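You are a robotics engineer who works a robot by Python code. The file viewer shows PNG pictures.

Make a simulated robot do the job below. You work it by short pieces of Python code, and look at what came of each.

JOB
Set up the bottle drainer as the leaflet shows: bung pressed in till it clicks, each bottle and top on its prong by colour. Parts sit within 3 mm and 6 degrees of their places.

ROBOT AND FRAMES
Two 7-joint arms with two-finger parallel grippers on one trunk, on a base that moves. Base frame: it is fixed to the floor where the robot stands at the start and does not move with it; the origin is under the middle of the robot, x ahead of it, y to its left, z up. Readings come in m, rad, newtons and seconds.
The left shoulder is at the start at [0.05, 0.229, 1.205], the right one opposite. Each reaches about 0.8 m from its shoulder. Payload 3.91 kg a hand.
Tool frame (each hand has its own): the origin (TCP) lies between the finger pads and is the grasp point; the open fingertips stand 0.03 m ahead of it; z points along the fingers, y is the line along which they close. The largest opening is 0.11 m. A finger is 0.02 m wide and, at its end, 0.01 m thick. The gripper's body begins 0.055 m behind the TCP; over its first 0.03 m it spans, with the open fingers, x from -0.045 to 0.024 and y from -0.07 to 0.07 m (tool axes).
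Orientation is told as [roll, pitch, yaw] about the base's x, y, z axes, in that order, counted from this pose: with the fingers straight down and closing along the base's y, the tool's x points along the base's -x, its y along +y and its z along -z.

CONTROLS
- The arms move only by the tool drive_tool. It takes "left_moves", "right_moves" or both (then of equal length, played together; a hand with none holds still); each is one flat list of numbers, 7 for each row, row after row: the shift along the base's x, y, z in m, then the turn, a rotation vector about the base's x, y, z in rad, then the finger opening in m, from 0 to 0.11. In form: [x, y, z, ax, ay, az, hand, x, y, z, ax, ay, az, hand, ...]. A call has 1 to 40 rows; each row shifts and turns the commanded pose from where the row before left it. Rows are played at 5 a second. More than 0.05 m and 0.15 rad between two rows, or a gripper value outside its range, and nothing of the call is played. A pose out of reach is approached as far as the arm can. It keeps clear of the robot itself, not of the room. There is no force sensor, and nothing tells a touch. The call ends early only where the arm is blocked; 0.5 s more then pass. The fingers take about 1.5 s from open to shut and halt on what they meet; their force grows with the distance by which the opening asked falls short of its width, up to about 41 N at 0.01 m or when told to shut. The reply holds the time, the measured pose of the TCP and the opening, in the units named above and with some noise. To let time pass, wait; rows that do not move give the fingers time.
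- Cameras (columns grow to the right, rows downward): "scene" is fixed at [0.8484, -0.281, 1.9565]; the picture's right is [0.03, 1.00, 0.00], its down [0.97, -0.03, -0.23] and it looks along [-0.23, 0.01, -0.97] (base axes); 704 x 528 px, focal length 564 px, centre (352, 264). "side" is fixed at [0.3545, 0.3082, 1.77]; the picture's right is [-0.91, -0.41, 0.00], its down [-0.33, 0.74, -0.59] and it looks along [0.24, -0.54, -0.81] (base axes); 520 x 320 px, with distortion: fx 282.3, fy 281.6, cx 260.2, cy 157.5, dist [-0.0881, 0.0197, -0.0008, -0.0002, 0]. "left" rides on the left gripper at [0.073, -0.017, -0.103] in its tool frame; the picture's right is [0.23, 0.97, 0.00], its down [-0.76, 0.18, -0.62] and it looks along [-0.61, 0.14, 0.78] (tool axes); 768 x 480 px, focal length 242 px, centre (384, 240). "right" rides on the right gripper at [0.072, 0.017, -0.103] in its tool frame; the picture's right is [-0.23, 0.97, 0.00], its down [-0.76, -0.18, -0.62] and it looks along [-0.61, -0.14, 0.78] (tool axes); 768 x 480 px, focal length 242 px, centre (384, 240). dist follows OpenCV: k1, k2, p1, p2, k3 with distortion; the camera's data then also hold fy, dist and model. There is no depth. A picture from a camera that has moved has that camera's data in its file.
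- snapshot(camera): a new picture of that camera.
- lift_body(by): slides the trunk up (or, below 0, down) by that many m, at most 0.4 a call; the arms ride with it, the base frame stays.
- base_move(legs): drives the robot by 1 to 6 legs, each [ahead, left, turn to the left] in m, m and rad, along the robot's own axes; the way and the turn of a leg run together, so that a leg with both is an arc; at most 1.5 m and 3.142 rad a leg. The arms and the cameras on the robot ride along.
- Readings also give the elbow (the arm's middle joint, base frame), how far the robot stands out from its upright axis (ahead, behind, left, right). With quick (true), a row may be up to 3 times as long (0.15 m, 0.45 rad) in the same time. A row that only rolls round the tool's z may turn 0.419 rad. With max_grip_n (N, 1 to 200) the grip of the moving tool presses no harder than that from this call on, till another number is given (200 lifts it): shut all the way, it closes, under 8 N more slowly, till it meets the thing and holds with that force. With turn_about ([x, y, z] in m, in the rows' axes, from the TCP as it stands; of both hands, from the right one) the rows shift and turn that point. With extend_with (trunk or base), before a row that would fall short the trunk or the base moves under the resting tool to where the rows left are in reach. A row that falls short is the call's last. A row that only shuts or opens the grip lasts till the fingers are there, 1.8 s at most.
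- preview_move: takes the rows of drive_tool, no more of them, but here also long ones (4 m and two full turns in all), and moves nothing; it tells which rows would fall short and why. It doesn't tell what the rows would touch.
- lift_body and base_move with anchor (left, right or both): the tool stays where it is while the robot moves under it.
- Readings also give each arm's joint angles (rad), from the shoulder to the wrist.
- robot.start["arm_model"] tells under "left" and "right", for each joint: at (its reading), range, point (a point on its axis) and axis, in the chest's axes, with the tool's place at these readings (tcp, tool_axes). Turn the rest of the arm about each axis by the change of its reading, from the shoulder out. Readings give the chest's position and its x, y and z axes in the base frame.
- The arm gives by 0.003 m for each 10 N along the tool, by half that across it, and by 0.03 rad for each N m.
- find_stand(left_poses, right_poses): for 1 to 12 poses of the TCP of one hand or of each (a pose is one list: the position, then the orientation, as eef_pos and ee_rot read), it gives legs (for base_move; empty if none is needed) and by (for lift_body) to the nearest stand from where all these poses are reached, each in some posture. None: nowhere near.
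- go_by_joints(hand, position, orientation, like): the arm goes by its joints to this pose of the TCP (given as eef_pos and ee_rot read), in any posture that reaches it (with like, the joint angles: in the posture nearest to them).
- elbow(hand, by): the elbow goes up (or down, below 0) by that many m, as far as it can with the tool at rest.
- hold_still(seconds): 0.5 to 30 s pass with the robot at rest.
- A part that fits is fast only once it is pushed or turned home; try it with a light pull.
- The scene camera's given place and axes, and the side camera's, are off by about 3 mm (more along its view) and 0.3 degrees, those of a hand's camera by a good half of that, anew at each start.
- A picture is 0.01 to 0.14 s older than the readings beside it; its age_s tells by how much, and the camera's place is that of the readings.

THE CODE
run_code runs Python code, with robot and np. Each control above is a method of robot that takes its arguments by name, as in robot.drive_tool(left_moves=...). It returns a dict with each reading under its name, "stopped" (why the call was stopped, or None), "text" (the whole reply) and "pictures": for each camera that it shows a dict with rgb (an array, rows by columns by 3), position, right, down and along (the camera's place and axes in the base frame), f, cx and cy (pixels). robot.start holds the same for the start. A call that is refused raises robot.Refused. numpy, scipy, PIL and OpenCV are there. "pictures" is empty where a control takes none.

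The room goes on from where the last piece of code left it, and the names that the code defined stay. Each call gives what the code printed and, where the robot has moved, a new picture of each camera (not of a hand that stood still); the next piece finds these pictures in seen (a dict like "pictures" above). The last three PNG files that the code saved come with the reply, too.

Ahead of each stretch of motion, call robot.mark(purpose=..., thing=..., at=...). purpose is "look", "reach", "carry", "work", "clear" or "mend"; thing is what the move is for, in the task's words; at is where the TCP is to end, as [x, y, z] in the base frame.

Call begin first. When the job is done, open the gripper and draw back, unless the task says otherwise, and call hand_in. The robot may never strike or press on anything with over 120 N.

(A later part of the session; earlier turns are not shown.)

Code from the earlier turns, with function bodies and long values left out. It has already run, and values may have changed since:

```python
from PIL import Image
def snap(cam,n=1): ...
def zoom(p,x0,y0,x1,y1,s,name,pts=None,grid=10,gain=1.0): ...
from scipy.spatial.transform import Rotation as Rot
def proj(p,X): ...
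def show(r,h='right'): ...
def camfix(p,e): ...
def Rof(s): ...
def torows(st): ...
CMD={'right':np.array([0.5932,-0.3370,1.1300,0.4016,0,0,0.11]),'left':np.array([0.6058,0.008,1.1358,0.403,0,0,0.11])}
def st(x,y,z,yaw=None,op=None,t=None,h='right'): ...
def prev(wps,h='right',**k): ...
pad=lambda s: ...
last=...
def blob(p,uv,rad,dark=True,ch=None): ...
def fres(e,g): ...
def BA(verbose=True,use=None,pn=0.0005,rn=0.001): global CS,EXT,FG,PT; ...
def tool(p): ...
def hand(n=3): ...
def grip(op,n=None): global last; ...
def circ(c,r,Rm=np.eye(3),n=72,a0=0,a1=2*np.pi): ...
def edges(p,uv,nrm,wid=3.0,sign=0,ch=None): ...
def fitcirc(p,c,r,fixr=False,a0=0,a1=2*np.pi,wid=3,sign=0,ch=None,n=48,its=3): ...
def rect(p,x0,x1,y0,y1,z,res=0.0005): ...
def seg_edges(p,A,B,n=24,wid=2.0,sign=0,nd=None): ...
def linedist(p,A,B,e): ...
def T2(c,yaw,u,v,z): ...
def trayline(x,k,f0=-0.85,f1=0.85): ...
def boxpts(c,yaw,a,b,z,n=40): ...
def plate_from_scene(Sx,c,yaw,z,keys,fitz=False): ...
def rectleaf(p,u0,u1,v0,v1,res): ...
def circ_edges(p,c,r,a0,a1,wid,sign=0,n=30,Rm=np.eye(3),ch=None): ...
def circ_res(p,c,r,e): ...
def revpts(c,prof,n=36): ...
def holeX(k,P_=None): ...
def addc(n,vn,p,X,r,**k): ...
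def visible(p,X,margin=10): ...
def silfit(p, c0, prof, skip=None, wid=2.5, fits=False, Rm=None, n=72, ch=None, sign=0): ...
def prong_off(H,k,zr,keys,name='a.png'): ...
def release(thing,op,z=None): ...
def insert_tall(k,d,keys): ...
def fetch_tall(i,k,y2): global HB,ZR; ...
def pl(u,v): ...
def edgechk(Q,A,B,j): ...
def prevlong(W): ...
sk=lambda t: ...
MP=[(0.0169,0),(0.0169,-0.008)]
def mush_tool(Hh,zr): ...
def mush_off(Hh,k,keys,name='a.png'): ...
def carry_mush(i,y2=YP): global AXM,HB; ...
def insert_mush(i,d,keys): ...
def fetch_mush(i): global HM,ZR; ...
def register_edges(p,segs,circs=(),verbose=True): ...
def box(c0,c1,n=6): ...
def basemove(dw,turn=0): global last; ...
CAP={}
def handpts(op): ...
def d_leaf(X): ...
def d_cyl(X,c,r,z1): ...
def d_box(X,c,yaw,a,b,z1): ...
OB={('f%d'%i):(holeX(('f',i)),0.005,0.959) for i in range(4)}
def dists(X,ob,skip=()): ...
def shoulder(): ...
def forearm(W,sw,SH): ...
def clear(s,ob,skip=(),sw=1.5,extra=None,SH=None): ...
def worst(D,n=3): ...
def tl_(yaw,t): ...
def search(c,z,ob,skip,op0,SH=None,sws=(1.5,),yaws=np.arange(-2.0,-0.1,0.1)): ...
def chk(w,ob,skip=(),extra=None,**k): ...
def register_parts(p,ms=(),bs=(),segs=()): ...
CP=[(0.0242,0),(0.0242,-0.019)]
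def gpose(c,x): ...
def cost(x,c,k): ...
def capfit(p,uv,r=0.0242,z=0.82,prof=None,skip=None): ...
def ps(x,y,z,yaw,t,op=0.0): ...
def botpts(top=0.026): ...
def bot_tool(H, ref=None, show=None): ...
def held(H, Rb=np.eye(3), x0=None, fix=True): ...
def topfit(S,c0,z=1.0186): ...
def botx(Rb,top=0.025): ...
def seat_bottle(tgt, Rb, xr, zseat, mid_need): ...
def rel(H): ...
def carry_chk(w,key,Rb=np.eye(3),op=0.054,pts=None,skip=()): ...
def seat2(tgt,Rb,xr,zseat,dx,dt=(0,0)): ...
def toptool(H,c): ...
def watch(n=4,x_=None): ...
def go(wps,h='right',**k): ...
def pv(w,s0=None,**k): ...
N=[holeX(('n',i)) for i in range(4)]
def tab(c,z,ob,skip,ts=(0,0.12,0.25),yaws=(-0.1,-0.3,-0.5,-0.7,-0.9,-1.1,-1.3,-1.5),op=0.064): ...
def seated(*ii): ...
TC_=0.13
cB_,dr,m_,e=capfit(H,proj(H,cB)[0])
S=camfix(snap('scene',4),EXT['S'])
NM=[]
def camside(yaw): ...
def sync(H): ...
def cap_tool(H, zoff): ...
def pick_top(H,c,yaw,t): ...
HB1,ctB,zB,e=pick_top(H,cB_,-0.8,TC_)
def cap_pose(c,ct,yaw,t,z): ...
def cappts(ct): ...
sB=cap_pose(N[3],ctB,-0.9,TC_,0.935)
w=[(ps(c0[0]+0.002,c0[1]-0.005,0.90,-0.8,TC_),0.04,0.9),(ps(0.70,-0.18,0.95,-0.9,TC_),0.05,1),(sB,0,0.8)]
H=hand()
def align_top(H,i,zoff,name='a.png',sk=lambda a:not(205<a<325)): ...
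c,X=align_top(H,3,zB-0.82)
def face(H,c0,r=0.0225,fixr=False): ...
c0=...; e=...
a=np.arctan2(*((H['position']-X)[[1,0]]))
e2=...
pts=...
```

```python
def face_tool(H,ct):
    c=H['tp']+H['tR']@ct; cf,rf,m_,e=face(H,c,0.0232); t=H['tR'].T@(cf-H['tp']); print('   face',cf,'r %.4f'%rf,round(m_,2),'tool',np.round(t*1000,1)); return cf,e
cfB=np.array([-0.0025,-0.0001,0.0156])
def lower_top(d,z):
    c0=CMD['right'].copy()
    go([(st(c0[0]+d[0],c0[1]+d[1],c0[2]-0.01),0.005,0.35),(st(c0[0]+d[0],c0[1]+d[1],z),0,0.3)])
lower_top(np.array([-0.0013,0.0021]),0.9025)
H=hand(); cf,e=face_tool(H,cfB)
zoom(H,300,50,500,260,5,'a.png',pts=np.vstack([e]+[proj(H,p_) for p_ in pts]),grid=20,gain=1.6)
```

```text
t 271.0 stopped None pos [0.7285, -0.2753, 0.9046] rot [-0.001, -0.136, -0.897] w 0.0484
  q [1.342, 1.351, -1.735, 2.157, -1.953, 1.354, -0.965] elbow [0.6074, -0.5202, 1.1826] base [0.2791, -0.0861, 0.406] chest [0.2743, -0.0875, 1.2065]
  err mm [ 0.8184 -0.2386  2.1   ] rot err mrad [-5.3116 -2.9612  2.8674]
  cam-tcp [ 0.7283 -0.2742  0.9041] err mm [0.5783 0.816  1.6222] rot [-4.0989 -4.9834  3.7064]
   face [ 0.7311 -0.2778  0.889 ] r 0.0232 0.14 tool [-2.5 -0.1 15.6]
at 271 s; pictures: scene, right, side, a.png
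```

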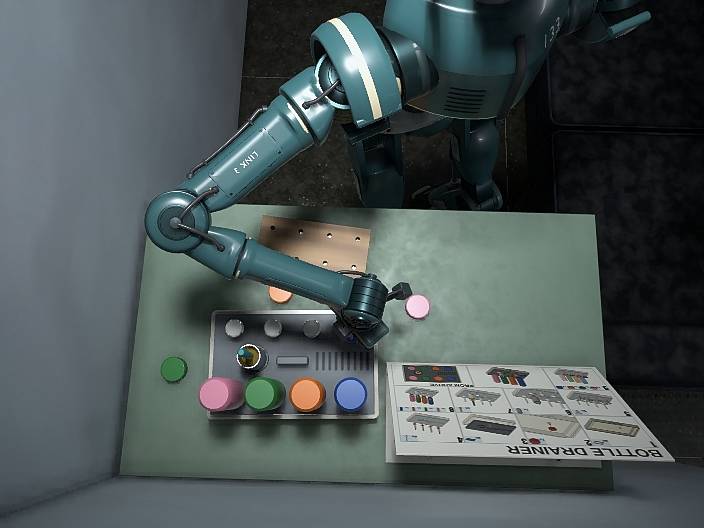

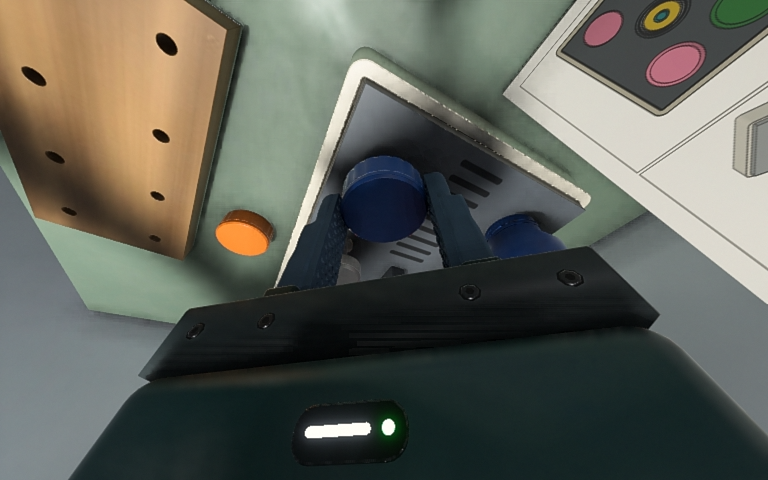

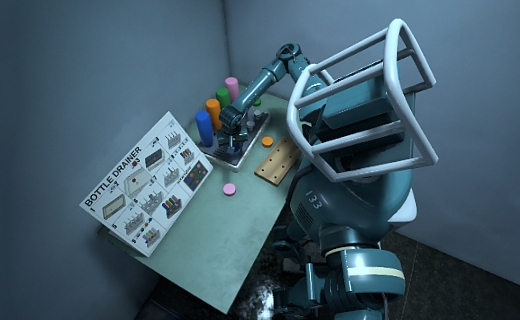

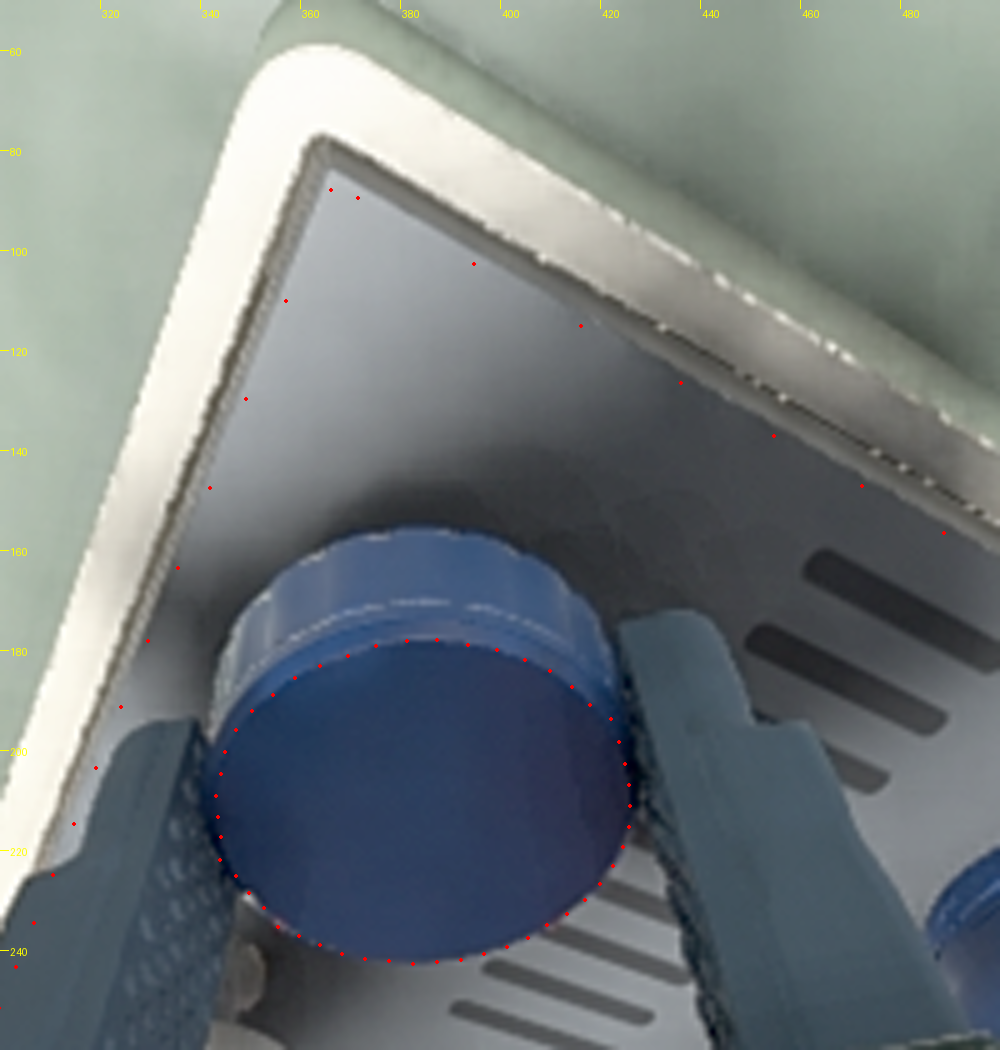

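```python
def let_go(name,ct,op=0.064,dz=0.001):
    global last
    robot.mark(purpose='clear',thing=name,at=[float(v) for v in CMD['right'][:3]])
    last=robot.drive_tool(right_moves=[0,0,dz,0,0,0,0.0],max_grip_n=3); CMD['right'][2]+=dz
    grip(op); H=hand(2); cf,e=face_tool(H,ct); return H,cf
H,cf=let_go('blue top',cfB)
OB['n3']=(N[3],0.025,0.890); OB.pop('cB')
c0=CMD['right'].copy(); cP=CAP['P']; YK=-0.2
w=[(st(c0[0],c0[1],0.95,op=0.068),0.015,0.7),(ps(0.70,-0.19,0.945,-0.45,TC_,0.07),0.04,1),(ps(cP[0],cP[1],0.885,YK,TC_,0.07),0,0.8)]
w2=[(ps(cP[0],cP[1],0.8345,YK,TC_,0.07),0,0.6)]
m=chk(w,OB); tx=pv(w+w2); print(tx); assert m>0.005 and 'every row' in tx
assert np.linalg.norm((H['tR'].T@(cf-H['tp'])-cfB)[:2])<0.002
robot.mark(purpose='reach',thing='pink top',at=[float(cP[0]),float(cP[1]),0.8345])
go(w)
H=hand()
cP_,r,m_,e=face(H,capfit(H,proj(H,cP)[0])[0],0.0232); print(cP_,r,m_)
zoom(H,300,90,480,240,5,'a.png',pts=e,grid=20,gain=1.0)
S=camfix(snap('scene',4),EXT['S'])
def topchk(S,ii):
    E_=[]
    for i in ii:
        c,r,m_,e=fitcirc(S,np.r_[N[i][:2],0.889],0.0235,wid=2,sign=-1); print(' top',i,np.round((c-N[i])[:2]*1000,1),round(r,4),round(m_,2)); E_+=list(e)+list(proj(S,np.r_[N[i][:2],0.889]))
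    zoom(S,205,300,385,380,7,'b.png',pts=E_,gain=1.3)
topchk(S,(3,))
```

```text
t 272.3 stopped None pos [0.7282, -0.274, 0.9036] rot [-0.005, -0.13, -0.896] w 0.0633
  q [1.342, 1.351, -1.735, 2.155, -1.944, 1.356, -0.969] elbow [0.6023, -0.5165, 1.1813] base [0.2791, -0.0861, 0.406] chest [0.2747, -0.0876, 1.2064]
  cam-tcp [ 0.7284 -0.2752  0.9039] err mm [ 0.7662 -0.1268  0.4279] rot [-2.962   2.7511  2.5241]
   face [ 0.7323 -0.2794  0.8888] r 0.0233 0.14 tool [-3.7  0.4 15.8]
  path 11 rows, dmax 0.324, n3 0.007 tray 0.023 n2 0.032 cP 0.035 bB 0.050
every row is in reach
t 275.0 stopped None pos [0.6845, -0.1399, 0.8862] rot [-0.004, -0.134, -0.201] w 0.0693
  q [1.328, 0.937, -1.794, 2.182, -2.066, 1.368, -1.201] elbow [0.6795, -0.4223, 1.1548] base [0.2791, -0.0861, 0.406] chest [0.2759, -0.0864, 1.2074]
  err mm [1.7251 0.2411 1.2   ] rot err mrad [-4.6824 -3.1302 -1.5265]
  cam-tcp [ 0.6845 -0.1402  0.8845] err mm [ 1.6848 -0.1068 -0.5082] rot [-4.3929 -1.6985 -1.5722]
[ 0.6833 -0.1405  0.82  ] 0.024280945529358524 0.08755476788379485
 top 3 [-2.4  0.2] 0.0251 0.98
at 275 s; pictures: scene, right, side, a.png, b.png
```

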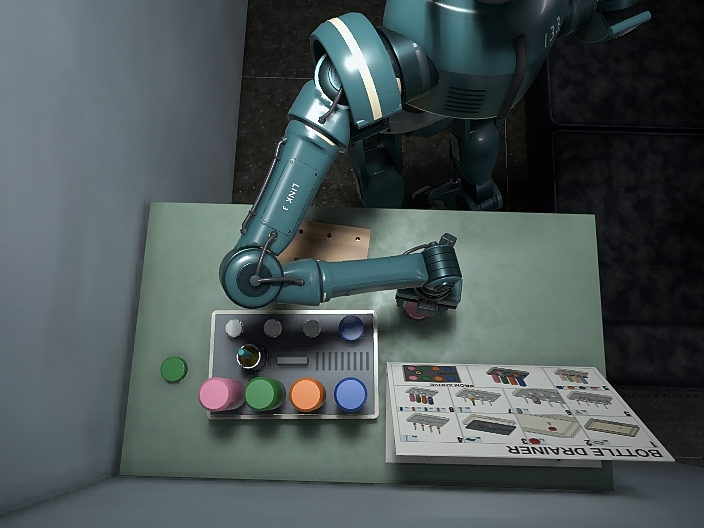

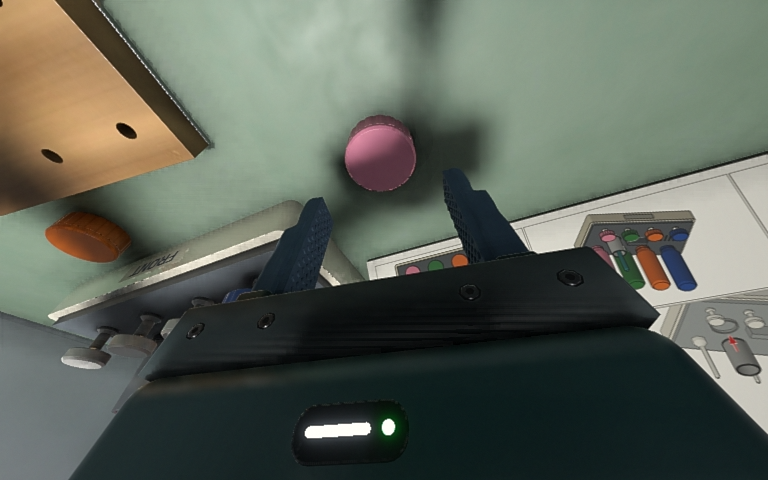

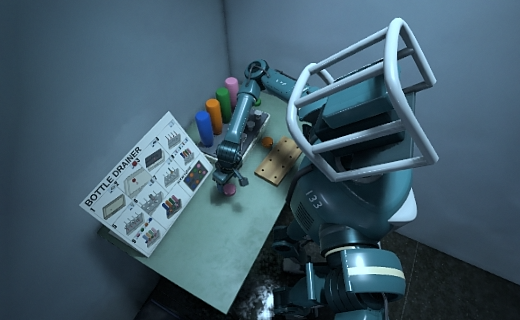

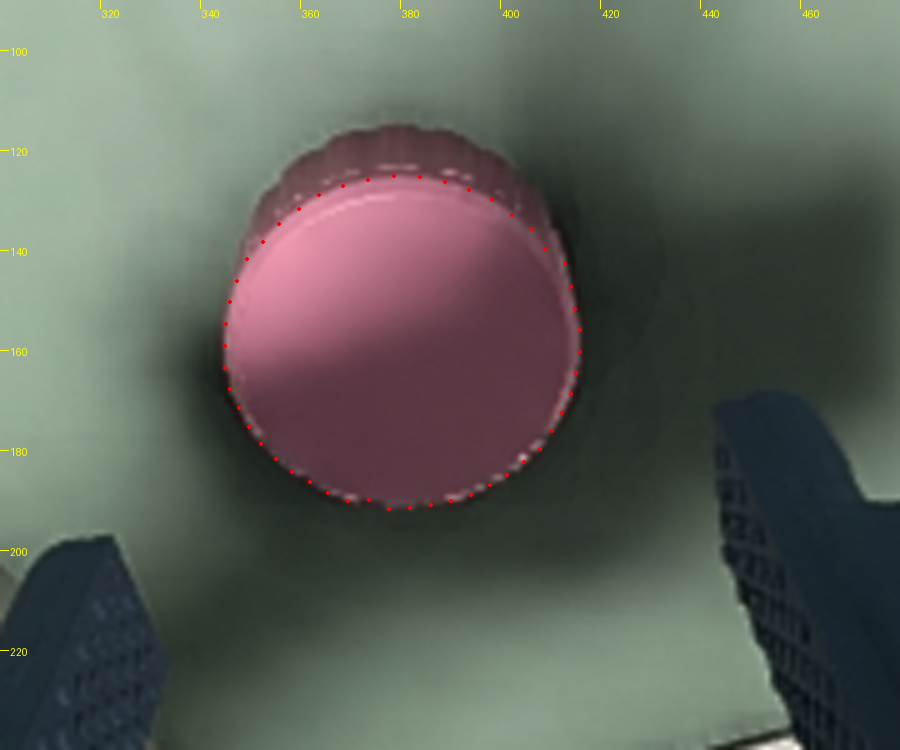

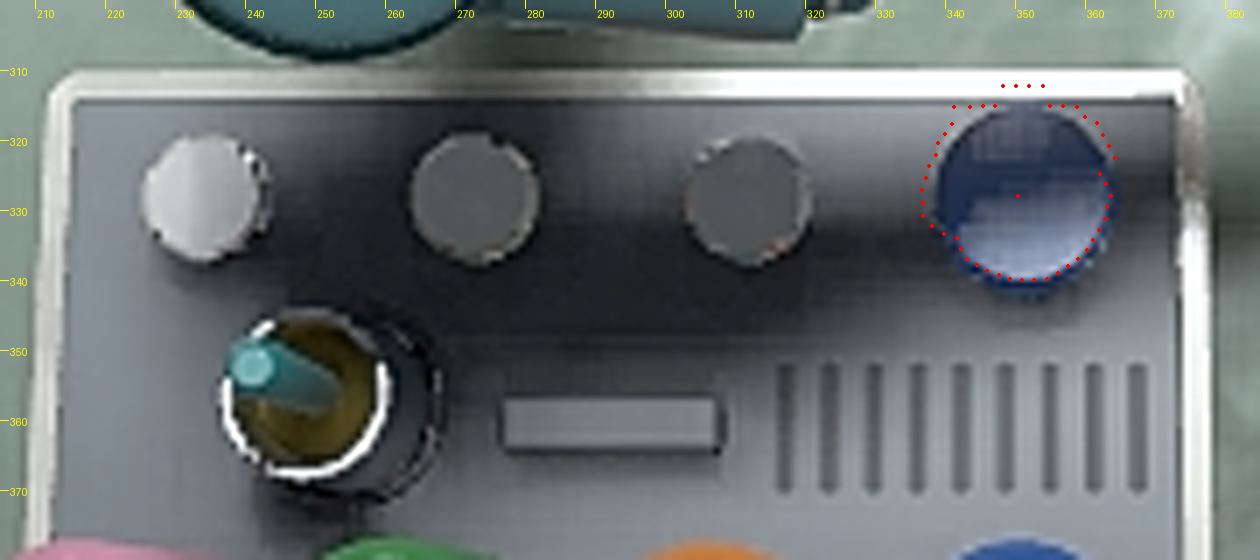

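```python
HP1,ctP,zP,e=pick_top(H,cP_,YK,TC_)
assert 0.044<last['right_gripper_width']<0.051
cf,e=face_tool(HP1,ctP); cfP=HP1['tR'].T@(cf-HP1['tp'])
zoom(HP1,310,130,460,270,6,'a.png',pts=e,grid=20,gain=1.2)
cmP=(cfP+ctP)/2
c0=CMD['right'].copy(); sP=cap_pose(N[0],cmP,-0.17,TC_,0.935)
w=[(ps(c0[0],c0[1]-0.004,0.91,YK,TC_),0.04,0.9),(ps(0.685,-0.25,0.95,YK,TC_),0.05,1),(ps(0.70,-0.47,0.95,-0.17,TC_),0.03,1),(sP,0,0.7)]
m=carry_chk(w,'cP',op=0.049,pts=cappts(ctP)); s2=sP.copy(); s2[2]=0.903; tx=pv(w+[(s2,0,0.4)]); print(tx)
assert m>0.008 and 'every row' in tx
robot.mark(purpose='carry',thing='pink top onto its short prong',at=[float(sP[0]),float(sP[1]),0.904])
go(w)
H=hand()
c,X=align_top(H,0,zP-0.82,'b.png'); cf,e=face_tool(H,cfP); print('face minus prong',(cf-X)[:2]*1000)
```

```text
t 276.2 stopped None pos [0.6786, -0.14, 0.8346] rot [0.0, -0.132, -0.196] w 0.0609
  q [1.22, 0.899, -1.843, 2.1, -2.189, 1.274, -1.189] elbow [0.6783, -0.4129, 1.1294] base [0.2791, -0.0861, 0.406] chest [0.276, -0.0864, 1.2074]
  err mm [-1.9551 -0.208   0.1   ] rot err mrad [-0.3934 -1.9609  4.    ]
t 277.6 stopped None pos [0.6787, -0.1399, 0.8348] rot [0.002, -0.132, -0.196] w 0.0484
  q [1.22, 0.899, -1.841, 2.1, -2.189, 1.274, -1.189] elbow [0.6783, -0.4129, 1.1294] base [0.2791, -0.0861, 0.406] chest [0.276, -0.0863, 1.2074]
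  cam-tcp [ 0.6806 -0.1406  0.8353] err mm [ 0.0033 -0.8125  0.787 ] rot [ 2.0785 -1.8556  3.9333]
  top in hand [-1.8  0.1 15.4] 0.33 z0 0.8350434942071958
   face [ 0.6853 -0.1416  0.8202] r 0.0233 0.16 tool [-2.9 -0.1 15.6]
  path 15 rows, dmax 0.369, n0 0.010 cup 0.018 n3 0.020 n1 0.025 n2 0.027
15 rows: every row is in reach
every row is in reach
t 281.1 stopped None pos [0.72, -0.5, 0.9345] rot [0.005, -0.13, -0.166] w 0.0484
  q [1.487, 1.995, -1.803, 1.976, -1.733, 1.159, -2.56] elbow [0.4221, -0.5903, 1.2136] base [0.2791, -0.0861, 0.406] chest [0.276, -0.0863, 1.2079]
  err mm [-0.478   0.5497 -0.5   ] rot err mrad [ 4.888  -0.829   4.6482]
  cam-tcp [ 0.7202 -0.5016  0.9345] err mm [-0.3056 -1.0797 -0.529 ] rot [ 6.0299 -0.5877  6.3386]
  top [ 0.7236 -0.502   0.9194] in hand [-1.5  0.1 15.4] 0.18
  prong [ 0.7232 -0.5014  0.8843] 0.08 model [ 0.7247 -0.5013  0.8493] -> top minus prong [ 0.4 -0.6]  minus model [-1.1 -0.7]
   face [ 0.7248 -0.5025  0.9194] r 0.0232 0.13 tool [-2.7 -0.2 15.5]
face minus prong [ 1.5719 -1.1272]
at 281 s; pictures: scene, right, side, a.png, b.png
```

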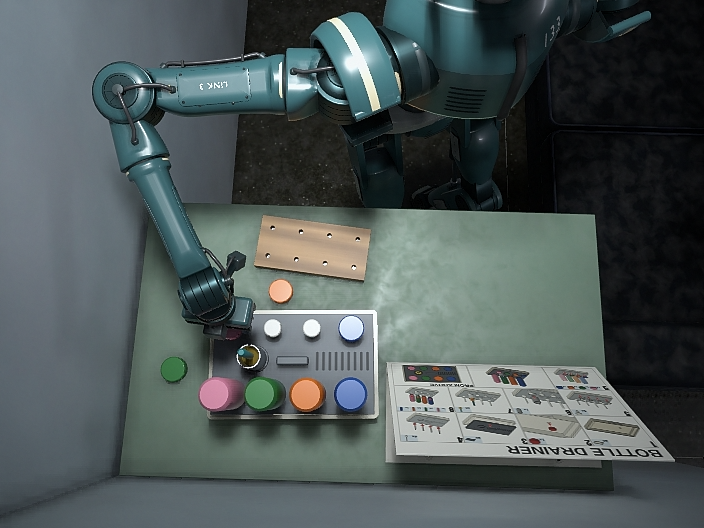

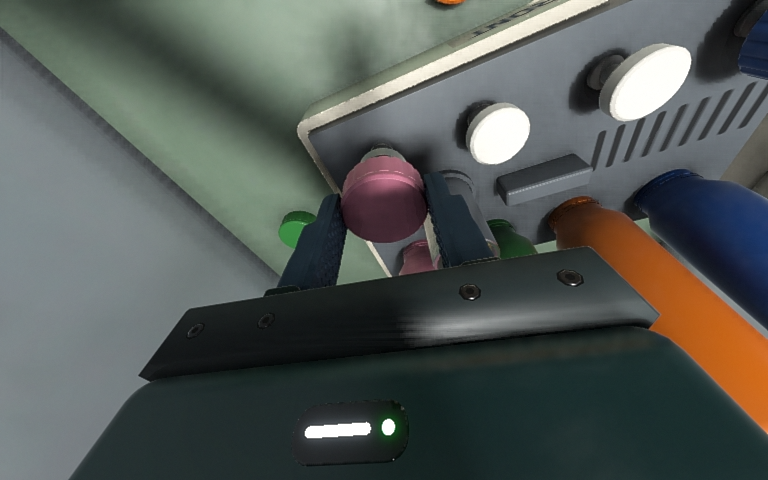

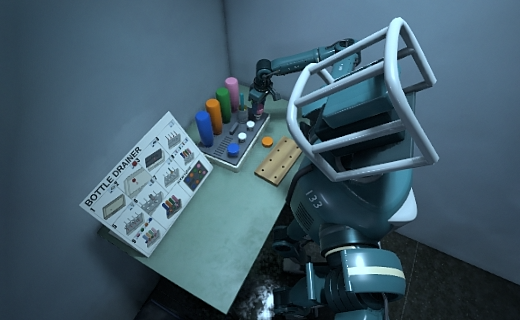

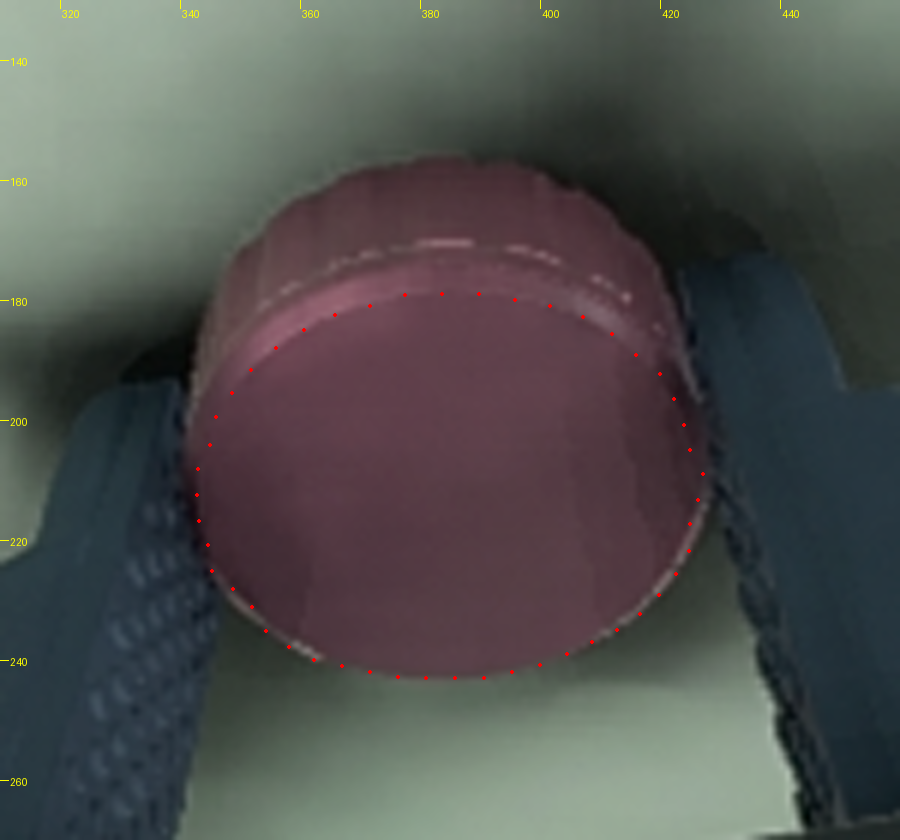

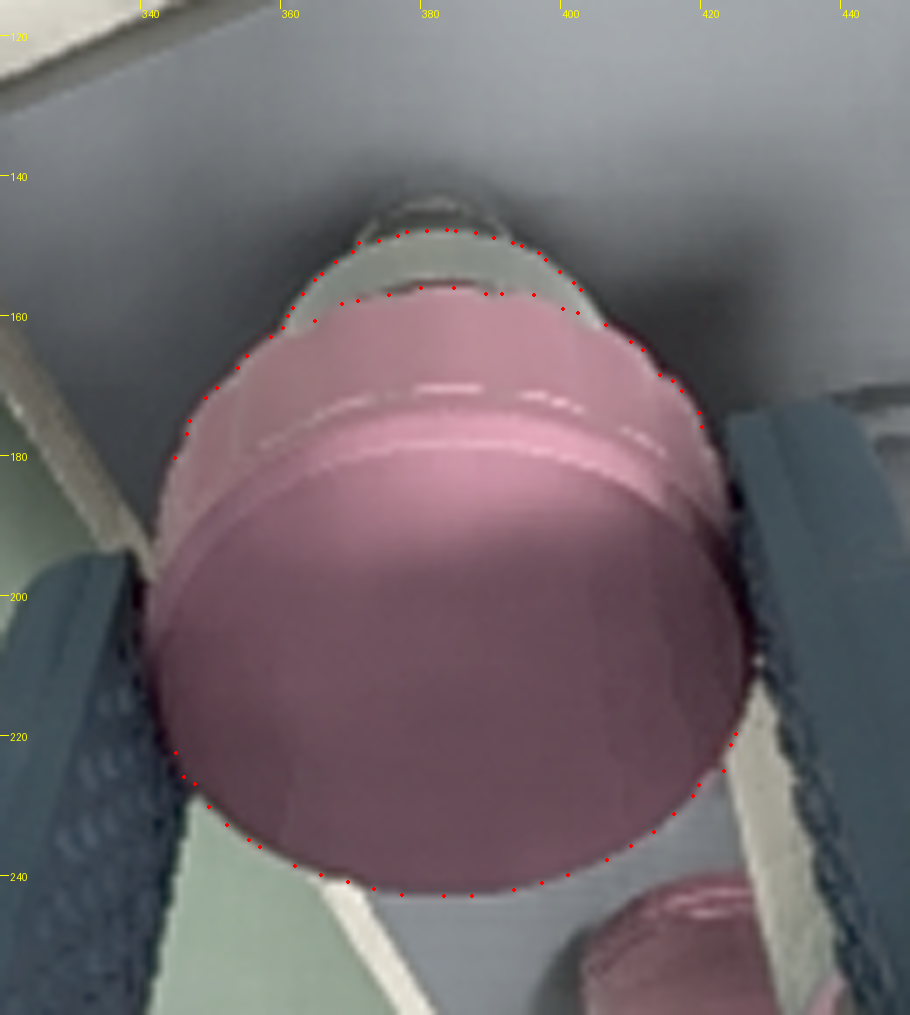

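```python
S=camfix(snap('scene',6),EXT['S']); topchk(S,(3,))
for i in (1,2):
    c_,r,m_,e=fitcirc(S,np.r_[N[i][:2],0.8845],0.0168,wid=2,sign=-1); print(i,np.round((c_-N[i])[:2]*1000,1),round(r,4),round(m_,2))
Q=register_parts(H,ms=(1,2)); cq=Q['tp']+Q['tR']@cmP; print('registered top minus model',(cq-N[0])[:2]*1000)
```

```text
top 3 [0.3 1.7] 0.0225 0.13
1 [-0.9 -0.3] 0.0162 0.21
2 [-0.3  0.3] 0.0164 0.2
  reg parts 2 [ 0.88  1.15  0.04 -0.05 -0.21  0.31] res [ 0.3   0.23 -0.14 -0.17] med 0.49 tcp [ 0.7211 -0.5005  0.9345]
registered top minus model [0.6212 0.2123]
at 281 s; pictures: b.png
```

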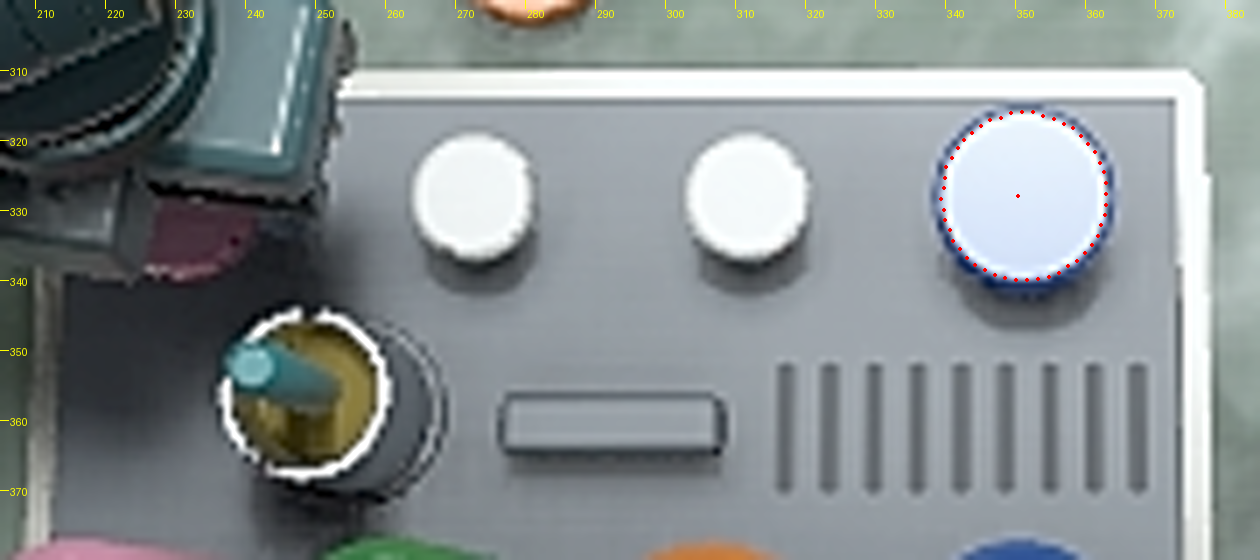

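```python
print(worst(clear(np.r_[CMD['right'][:2],0.903,CMD['right'][3:6],0.062],OB,skip=('n0','cP'))[0],5))
lower_top(np.array([-0.0005,0.0003]),0.9034)
H=hand(); cf,e=face_tool(H,cfP)
H,cf=let_go('pink top',cfP,op=0.062,dz=0.0005)
OB['n0']=(N[0],0.025,0.890); OB.pop('cP')
c0=CMD['right'].copy(); cG=CAP['G']; YG=-0.95
w=[(st(c0[0]-0.001,c0[1],0.95,op=0.064),0.012,0.6),(ps(0.725,-0.58,0.955,-0.45,TC_,0.068),0.03,1),(ps(0.78,-0.63,0.93,-0.85,TC_,0.07),0.02,1),(ps(cG[0]-0.002,cG[1]+0.002,0.885,YG,TC_,0.07),0,0.7)]
w2=[(ps(cG[0]-0.002,cG[1]+0.002,0.8345,YG,TC_,0.07),0,0.6)]
m=chk(w,OB); chk(w+w2,OB,skip=('n0','cG')); print(pv(w+w2))
```

```text
n1 0.012 cup 0.019 tray 0.022 brush 0.028 bP 0.061
t 282.2 stopped None pos [0.7193, -0.4996, 0.9029] rot [0.003, -0.13, -0.168] w 0.0484
  q [1.452, 1.955, -1.883, 1.944, -1.766, 1.051, -2.534] elbow [0.4346, -0.5917, 1.2152] base [0.2791, -0.0861, 0.406] chest [0.2758, -0.0862, 1.2079]
  err mm [-0.678   0.6497 -0.5   ] rot err mrad [ 2.9323 -0.5003  2.3889]
  cam-tcp [ 0.7195 -0.5016  0.9063] err mm [-0.5178 -1.3536  2.9295] rot [ 2.052  -4.7478  6.3031]
   face [ 0.7242 -0.5025  0.8913] r 0.0233 0.08 tool [-2.8 -0.2 15.5]
t 283.3 stopped None pos [0.7192, -0.4996, 0.9029] rot [0.003, -0.13, -0.168] w 0.0625
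  q [1.452, 1.957, -1.883, 1.946, -1.768, 1.051, -2.532] elbow [0.4346, -0.5917, 1.2152] base [0.2791, -0.0861, 0.406] chest [0.276, -0.0863, 1.2079]
  cam-tcp [ 0.7192 -0.5015  0.9063] err mm [-0.7393 -1.2784  2.4189] rot [ 1.7871 -4.5168  6.3028]
   face [ 0.7241 -0.5024  0.8913] r 0.0233 0.11 tool [-2.9 -0.1 15.6]
  path 12 rows, dmax 0.514, n0 0.006 n1 0.013 cup 0.018 tray 0.023 brush 0.028
  path 14 rows, dmax 0.530, n1 0.013 cup 0.018 tray 0.023 brush 0.028 bP 0.042
every row is in reach
at 283 s; pictures: scene, right, side
```

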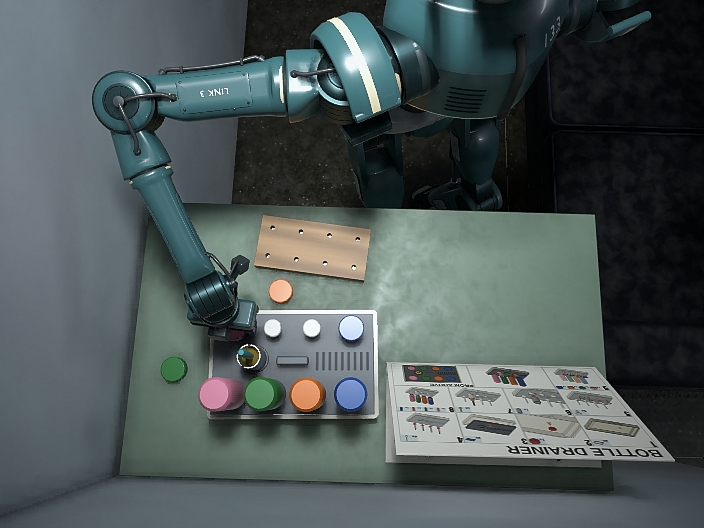

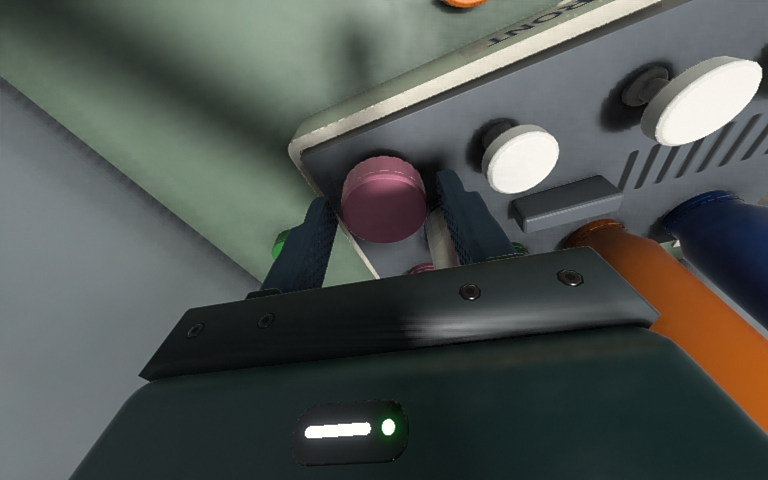

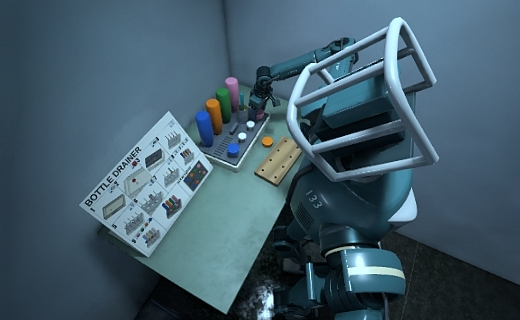

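```python
robot.mark(purpose='reach',thing='green top',at=[float(cG[0]),float(cG[1]),0.8345])
go(w)
H=hand()
c1,dr,m1,e=capfit(H,proj(H,cG)[0]); print(c1,dr,m1)
zoom(H,300,90,480,240,5,'a.png',pts=e,grid=20,gain=1.3); cG_=c1
S=camfix(snap('scene',4),EXT['S']); topchk(S,(0,3))
```

```text
t 286.5 stopped None pos [0.7905, -0.6329, 0.8839] rot [0.008, -0.131, -0.945] w 0.0698
  q [1.438, 1.714, -1.927, 1.278, -1.508, 1.025, -2.222] elbow [0.5098, -0.5747, 1.2017] base [0.2791, -0.0861, 0.406] chest [0.2746, -0.0863, 1.2074]
  err mm [-1.5951 -0.4197 -1.1   ] rot err mrad [ 3.8181 -7.0242  6.041 ]
  cam-tcp [ 0.7924 -0.6337  0.8857] err mm [ 0.2793 -1.2569  0.6572] rot [ 3.8397 -6.9688  5.2367]
[ 0.7955 -0.6346  0.82  ] 0.0001994416692446801 0.1713374759175963
 top 0 [-2.  -0.2] 0.0235 0.21
 top 3 [0.3 1.7] 0.0225 0.13
at 287 s; pictures: scene, right, side, a.png, b.png
```

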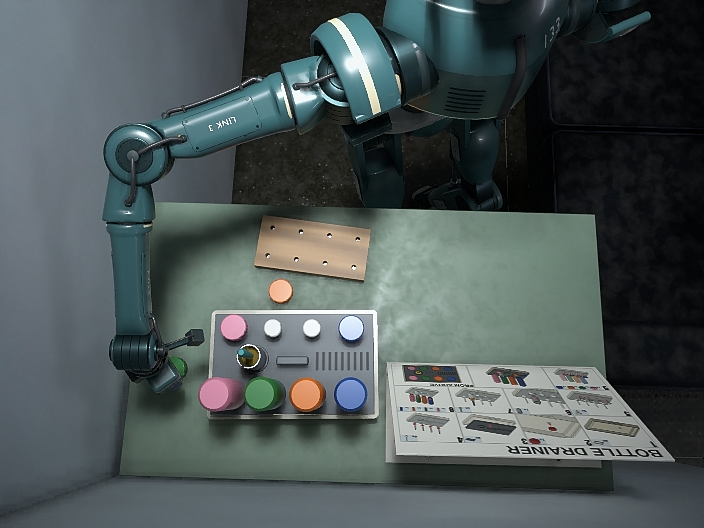

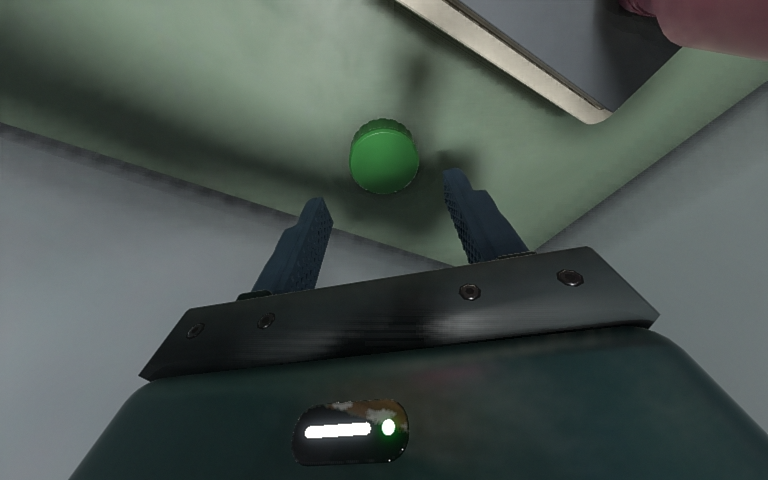

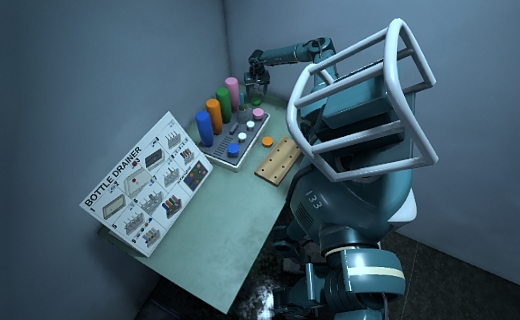

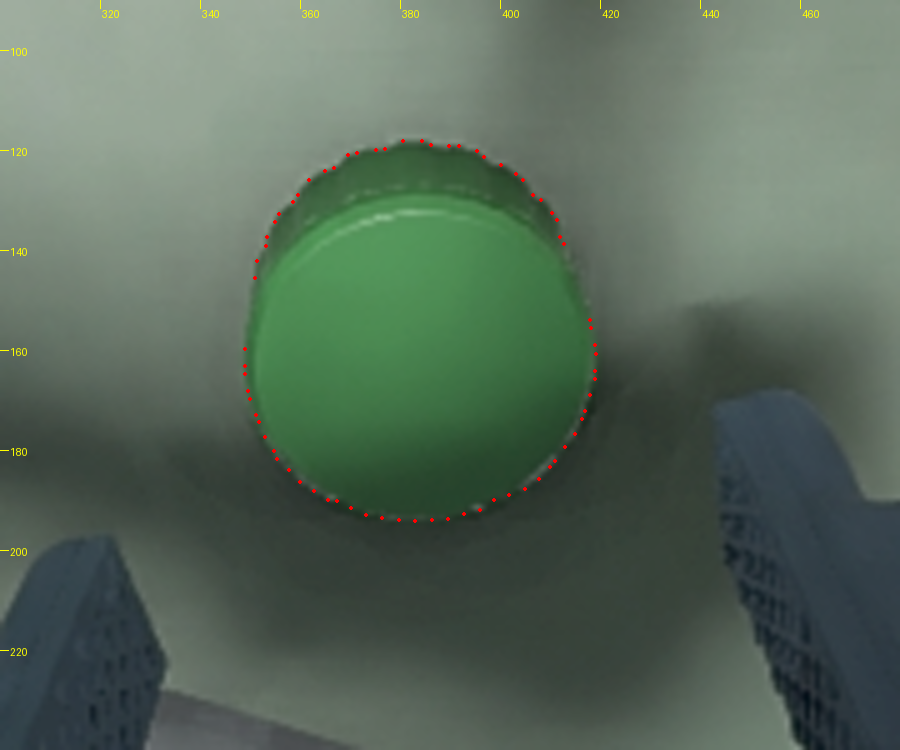

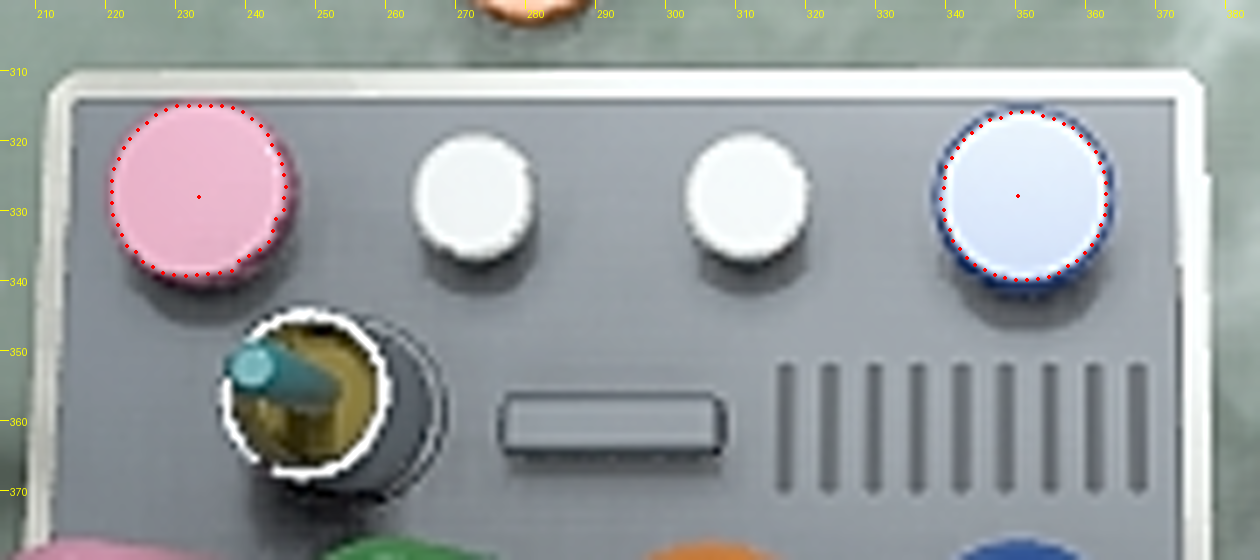

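```python
HG1,ctG,zG,e=pick_top(H,cG_,YG,TC_)
assert 0.044<last['right_gripper_width']<0.051
cf,e=face_tool(HG1,ctG); cfG=HG1['tR'].T@(cf-HG1['tp'])
cmG=(cfG+ctG)/2
c0=CMD['right'].copy(); sG=cap_pose(N[1],cmG,-1.15,TC_,0.935)
w=[(ps(c0[0]-0.004,c0[1],0.90,YG,TC_),0.03,0.9),(ps(0.70,-0.59,0.955,-1.0,TC_),0.04,1),(ps(0.685,-0.45,0.955,-1.12,TC_),0.03,0.9),(sG,0,0.6)]
m=carry_chk(w,'cG',op=0.049,pts=cappts(ctG)); s2=sG.copy(); s2[2]=0.903; tx=pv(w+[(s2,0,0.4)]); print(tx)
assert m>0.008 and 'every row' in tx
robot.mark(purpose='carry',thing='green top onto its short prong',at=[float(sG[0]),float(sG[1]),0.904])
go(w)
H=hand()
c,X=align_top(H,1,zG-0.82,'b.png'); cf,e=face_tool(H,cfG); print('face minus prong',(cf-X)[:2]*1000)
```

```text
t 287.8 stopped None pos [0.792, -0.6319, 0.8341] rot [-0.006, -0.131, -0.954] w 0.0582
  q [1.34, 1.599, -2.042, 1.178, -1.384, 0.855, -2.231] elbow [0.5409, -0.5622, 1.1985] base [0.2791, -0.0861, 0.406] chest [0.2746, -0.0863, 1.2074]
  err mm [-0.8724 -0.0308 -0.4   ] rot err mrad [-4.2653  4.2659 -4.7808]
t 288.7 stopped None pos [0.792, -0.632, 0.834] rot [-0.006, -0.129, -0.954] w 0.0479
  q [1.34, 1.599, -2.042, 1.176, -1.382, 0.855, -2.231] elbow [0.5409, -0.5622, 1.1985] base [0.2791, -0.0861, 0.406] chest [0.2746, -0.0863, 1.2074]
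  cam-tcp [ 0.7928 -0.6323  0.8337] err mm [-0.0464 -0.4659 -0.8432] rot [-3.1595  5.7318 -4.4331]
  top in hand [-0.2 -0.1 14. ] 0.26 z0 0.8338283928042678
   face [ 0.7937 -0.6336  0.8198] r 0.0242 0.18 tool [ 0.3  0.1 13.9]
  path 13 rows, dmax 0.531, n1 0.010 cup 0.018 n0 0.024 brush 0.024 n2 0.036
13 rows: every row is in reach
every row is in reach
t 291.8 stopped None pos [0.7258, -0.4244, 0.9349] rot [-0.001, -0.131, -1.151] w 0.0478
  q [1.463, 1.784, -1.766, 2.096, -1.833, 1.342, -1.23] elbow [0.4897, -0.5771, 1.2079] base [0.2791, -0.0861, 0.406] chest [0.276, -0.0876, 1.205]
  err mm [-0.4212  1.4374 -0.1   ] rot err mrad [-1.3175  0.4972 -1.1301]
  cam-tcp [ 0.7272 -0.4245  0.9354] err mm [0.9737 1.3755 0.3561] rot [-1.8083  0.2363 -1.3607]
  top [ 0.7276 -0.4257  0.9215] in hand [ 0.6 -0.1 13.9] 0.55
  prong [ 0.727  -0.4274  0.8843] 0.11 model [ 0.727  -0.4274  0.8493] -> top minus prong [0.5 1.7]  minus model [0.6 1.7]
   face [ 0.7278 -0.4254  0.9215] r 0.0240 0.13 tool [ 0.7  0.2 13.8]
face minus prong [0.8039 2.0229]
at 292 s; pictures: scene, right, side, b.png
```

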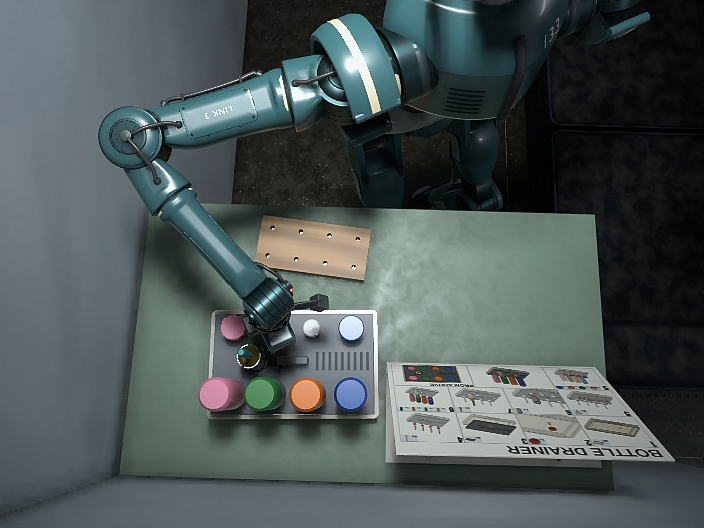

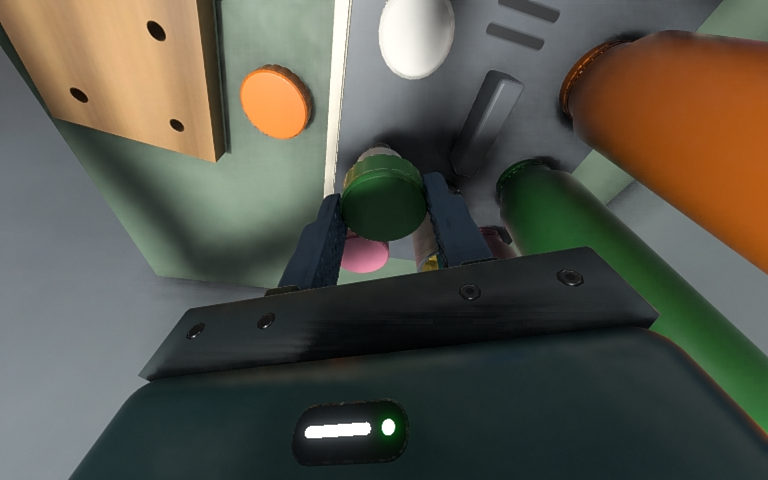

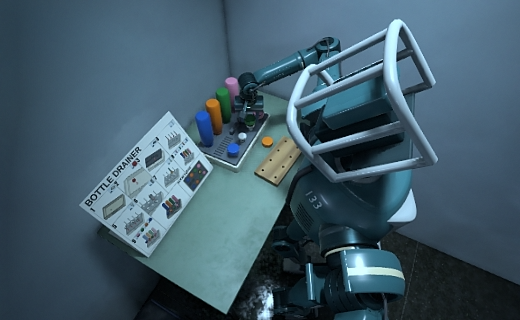

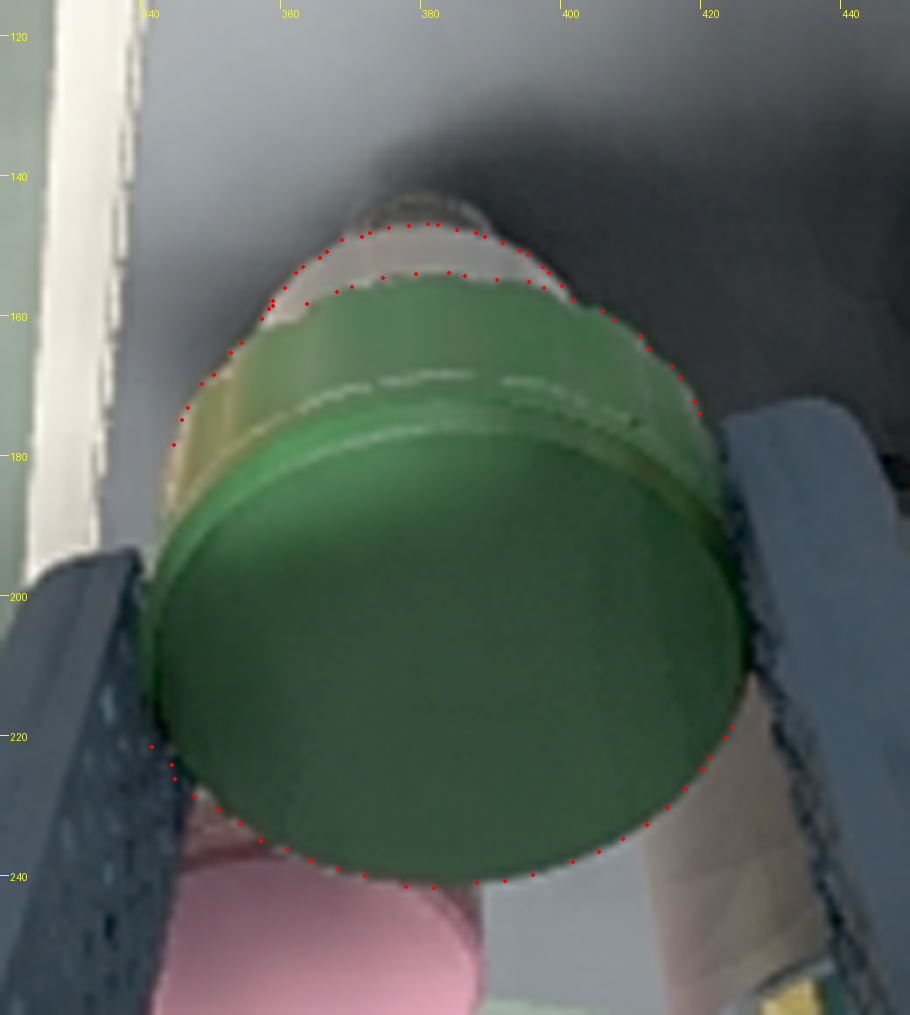

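```python
c,X=align_top(H,1,0.0150,'b.png')
cfG=H['tR'].T@(np.r_[c[:2],c[2]]-H['tp'])+[-0.001,0,0]
d=-(c-X)[:2]-camside(-1.15)*0.0007; print('d',d)
assert np.linalg.norm(d)<0.0035
print(worst(clear(np.r_[CMD['right'][:2]+d,0.903,CMD['right'][3:6],0.064],OB,skip=('n1','cG'))[0],5))
lower_top(d,0.9030)
H=hand(); cf,e=face_tool(H,cfG)
H,cf=let_go('green top',cfG,op=0.064,dz=0.0005)
OB['n1']=(N[1],0.025,0.890); OB.pop('cG')
c0=CMD['right'].copy(); cO=CAP['O']; YO=-0.22
w=[(st(c0[0]-0.002,c0[1]+0.001,0.95,op=0.066),0.015,0.6),(ps(0.655,-0.42,0.955,-0.7,TC_,0.068),0.03,1),(ps(cO[0]-0.003,cO[1],0.89,YO,TC_,0.068),0,0.8)]
w2=[(ps(cO[0]-0.003,cO[1],0.8345,YO,TC_,0.068),0,0.6)]
m=chk(w,OB); chk(w+w2,OB,skip=('n1','cO')); print(pv(w+w2))
```

```text
top [ 0.7281 -0.4266  0.9204] in hand [-0.3 -0.  15.2] 0.24
  prong [ 0.727  -0.4274  0.8843] 0.11 model [ 0.727  -0.4274  0.8493] -> top minus prong [1.  0.8]  minus model [1.1 0.9]
d [-0.0008 -0.0015]
tray 0.022 cup 0.023 brush 0.023 n0 0.028 bG 0.038
t 292.9 stopped None pos [0.7259, -0.4256, 0.9044] rot [0.001, -0.131, -1.151] w 0.0478
  q [1.407, 1.751, -1.824, 2.059, -1.878, 1.237, -1.204] elbow [0.498, -0.5793, 1.2089] base [0.2791, -0.0861, 0.406] chest [0.2758, -0.0875, 1.2051]
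  err mm [0.4346 1.7086 1.4   ] rot err mrad [-0.5084 -1.3132 -0.8699]
  cam-tcp [ 0.7251 -0.4269  0.9044] err mm [-0.3882  0.3663  1.385 ] rot [-0.8646 -0.217   0.2954]
   face [ 0.7264 -0.4302  0.8895] r 0.0232 0.19 tool [-1.5 -0.1 15.2]
t 294.1 stopped None pos [0.7258, -0.4255, 0.9044] rot [-0.002, -0.132, -1.15] w 0.0637
  q [1.407, 1.751, -1.822, 2.061, -1.88, 1.239, -1.204] elbow [0.4978, -0.5763, 1.2079] base [0.2791, -0.0861, 0.406] chest [0.276, -0.0876, 1.205]
  cam-tcp [ 0.725  -0.4269  0.9044] err mm [-0.4948  0.4022  0.9417] rot [-1.6181  0.1461  0.6189]
   face [ 0.7259 -0.43    0.8896] r 0.0234 0.29 tool [-1.2 -0.4 15.2]
  path 14 rows, dmax 0.348, n1 0.006 cup 0.023 tray 0.023 brush 0.023 n0 0.028
  path 16 rows, dmax 0.348, cup 0.023 tray 0.023 brush 0.023 n0 0.028 rack 0.029
every row is in reach
at 294 s; pictures: scene, right, side, b.png
```

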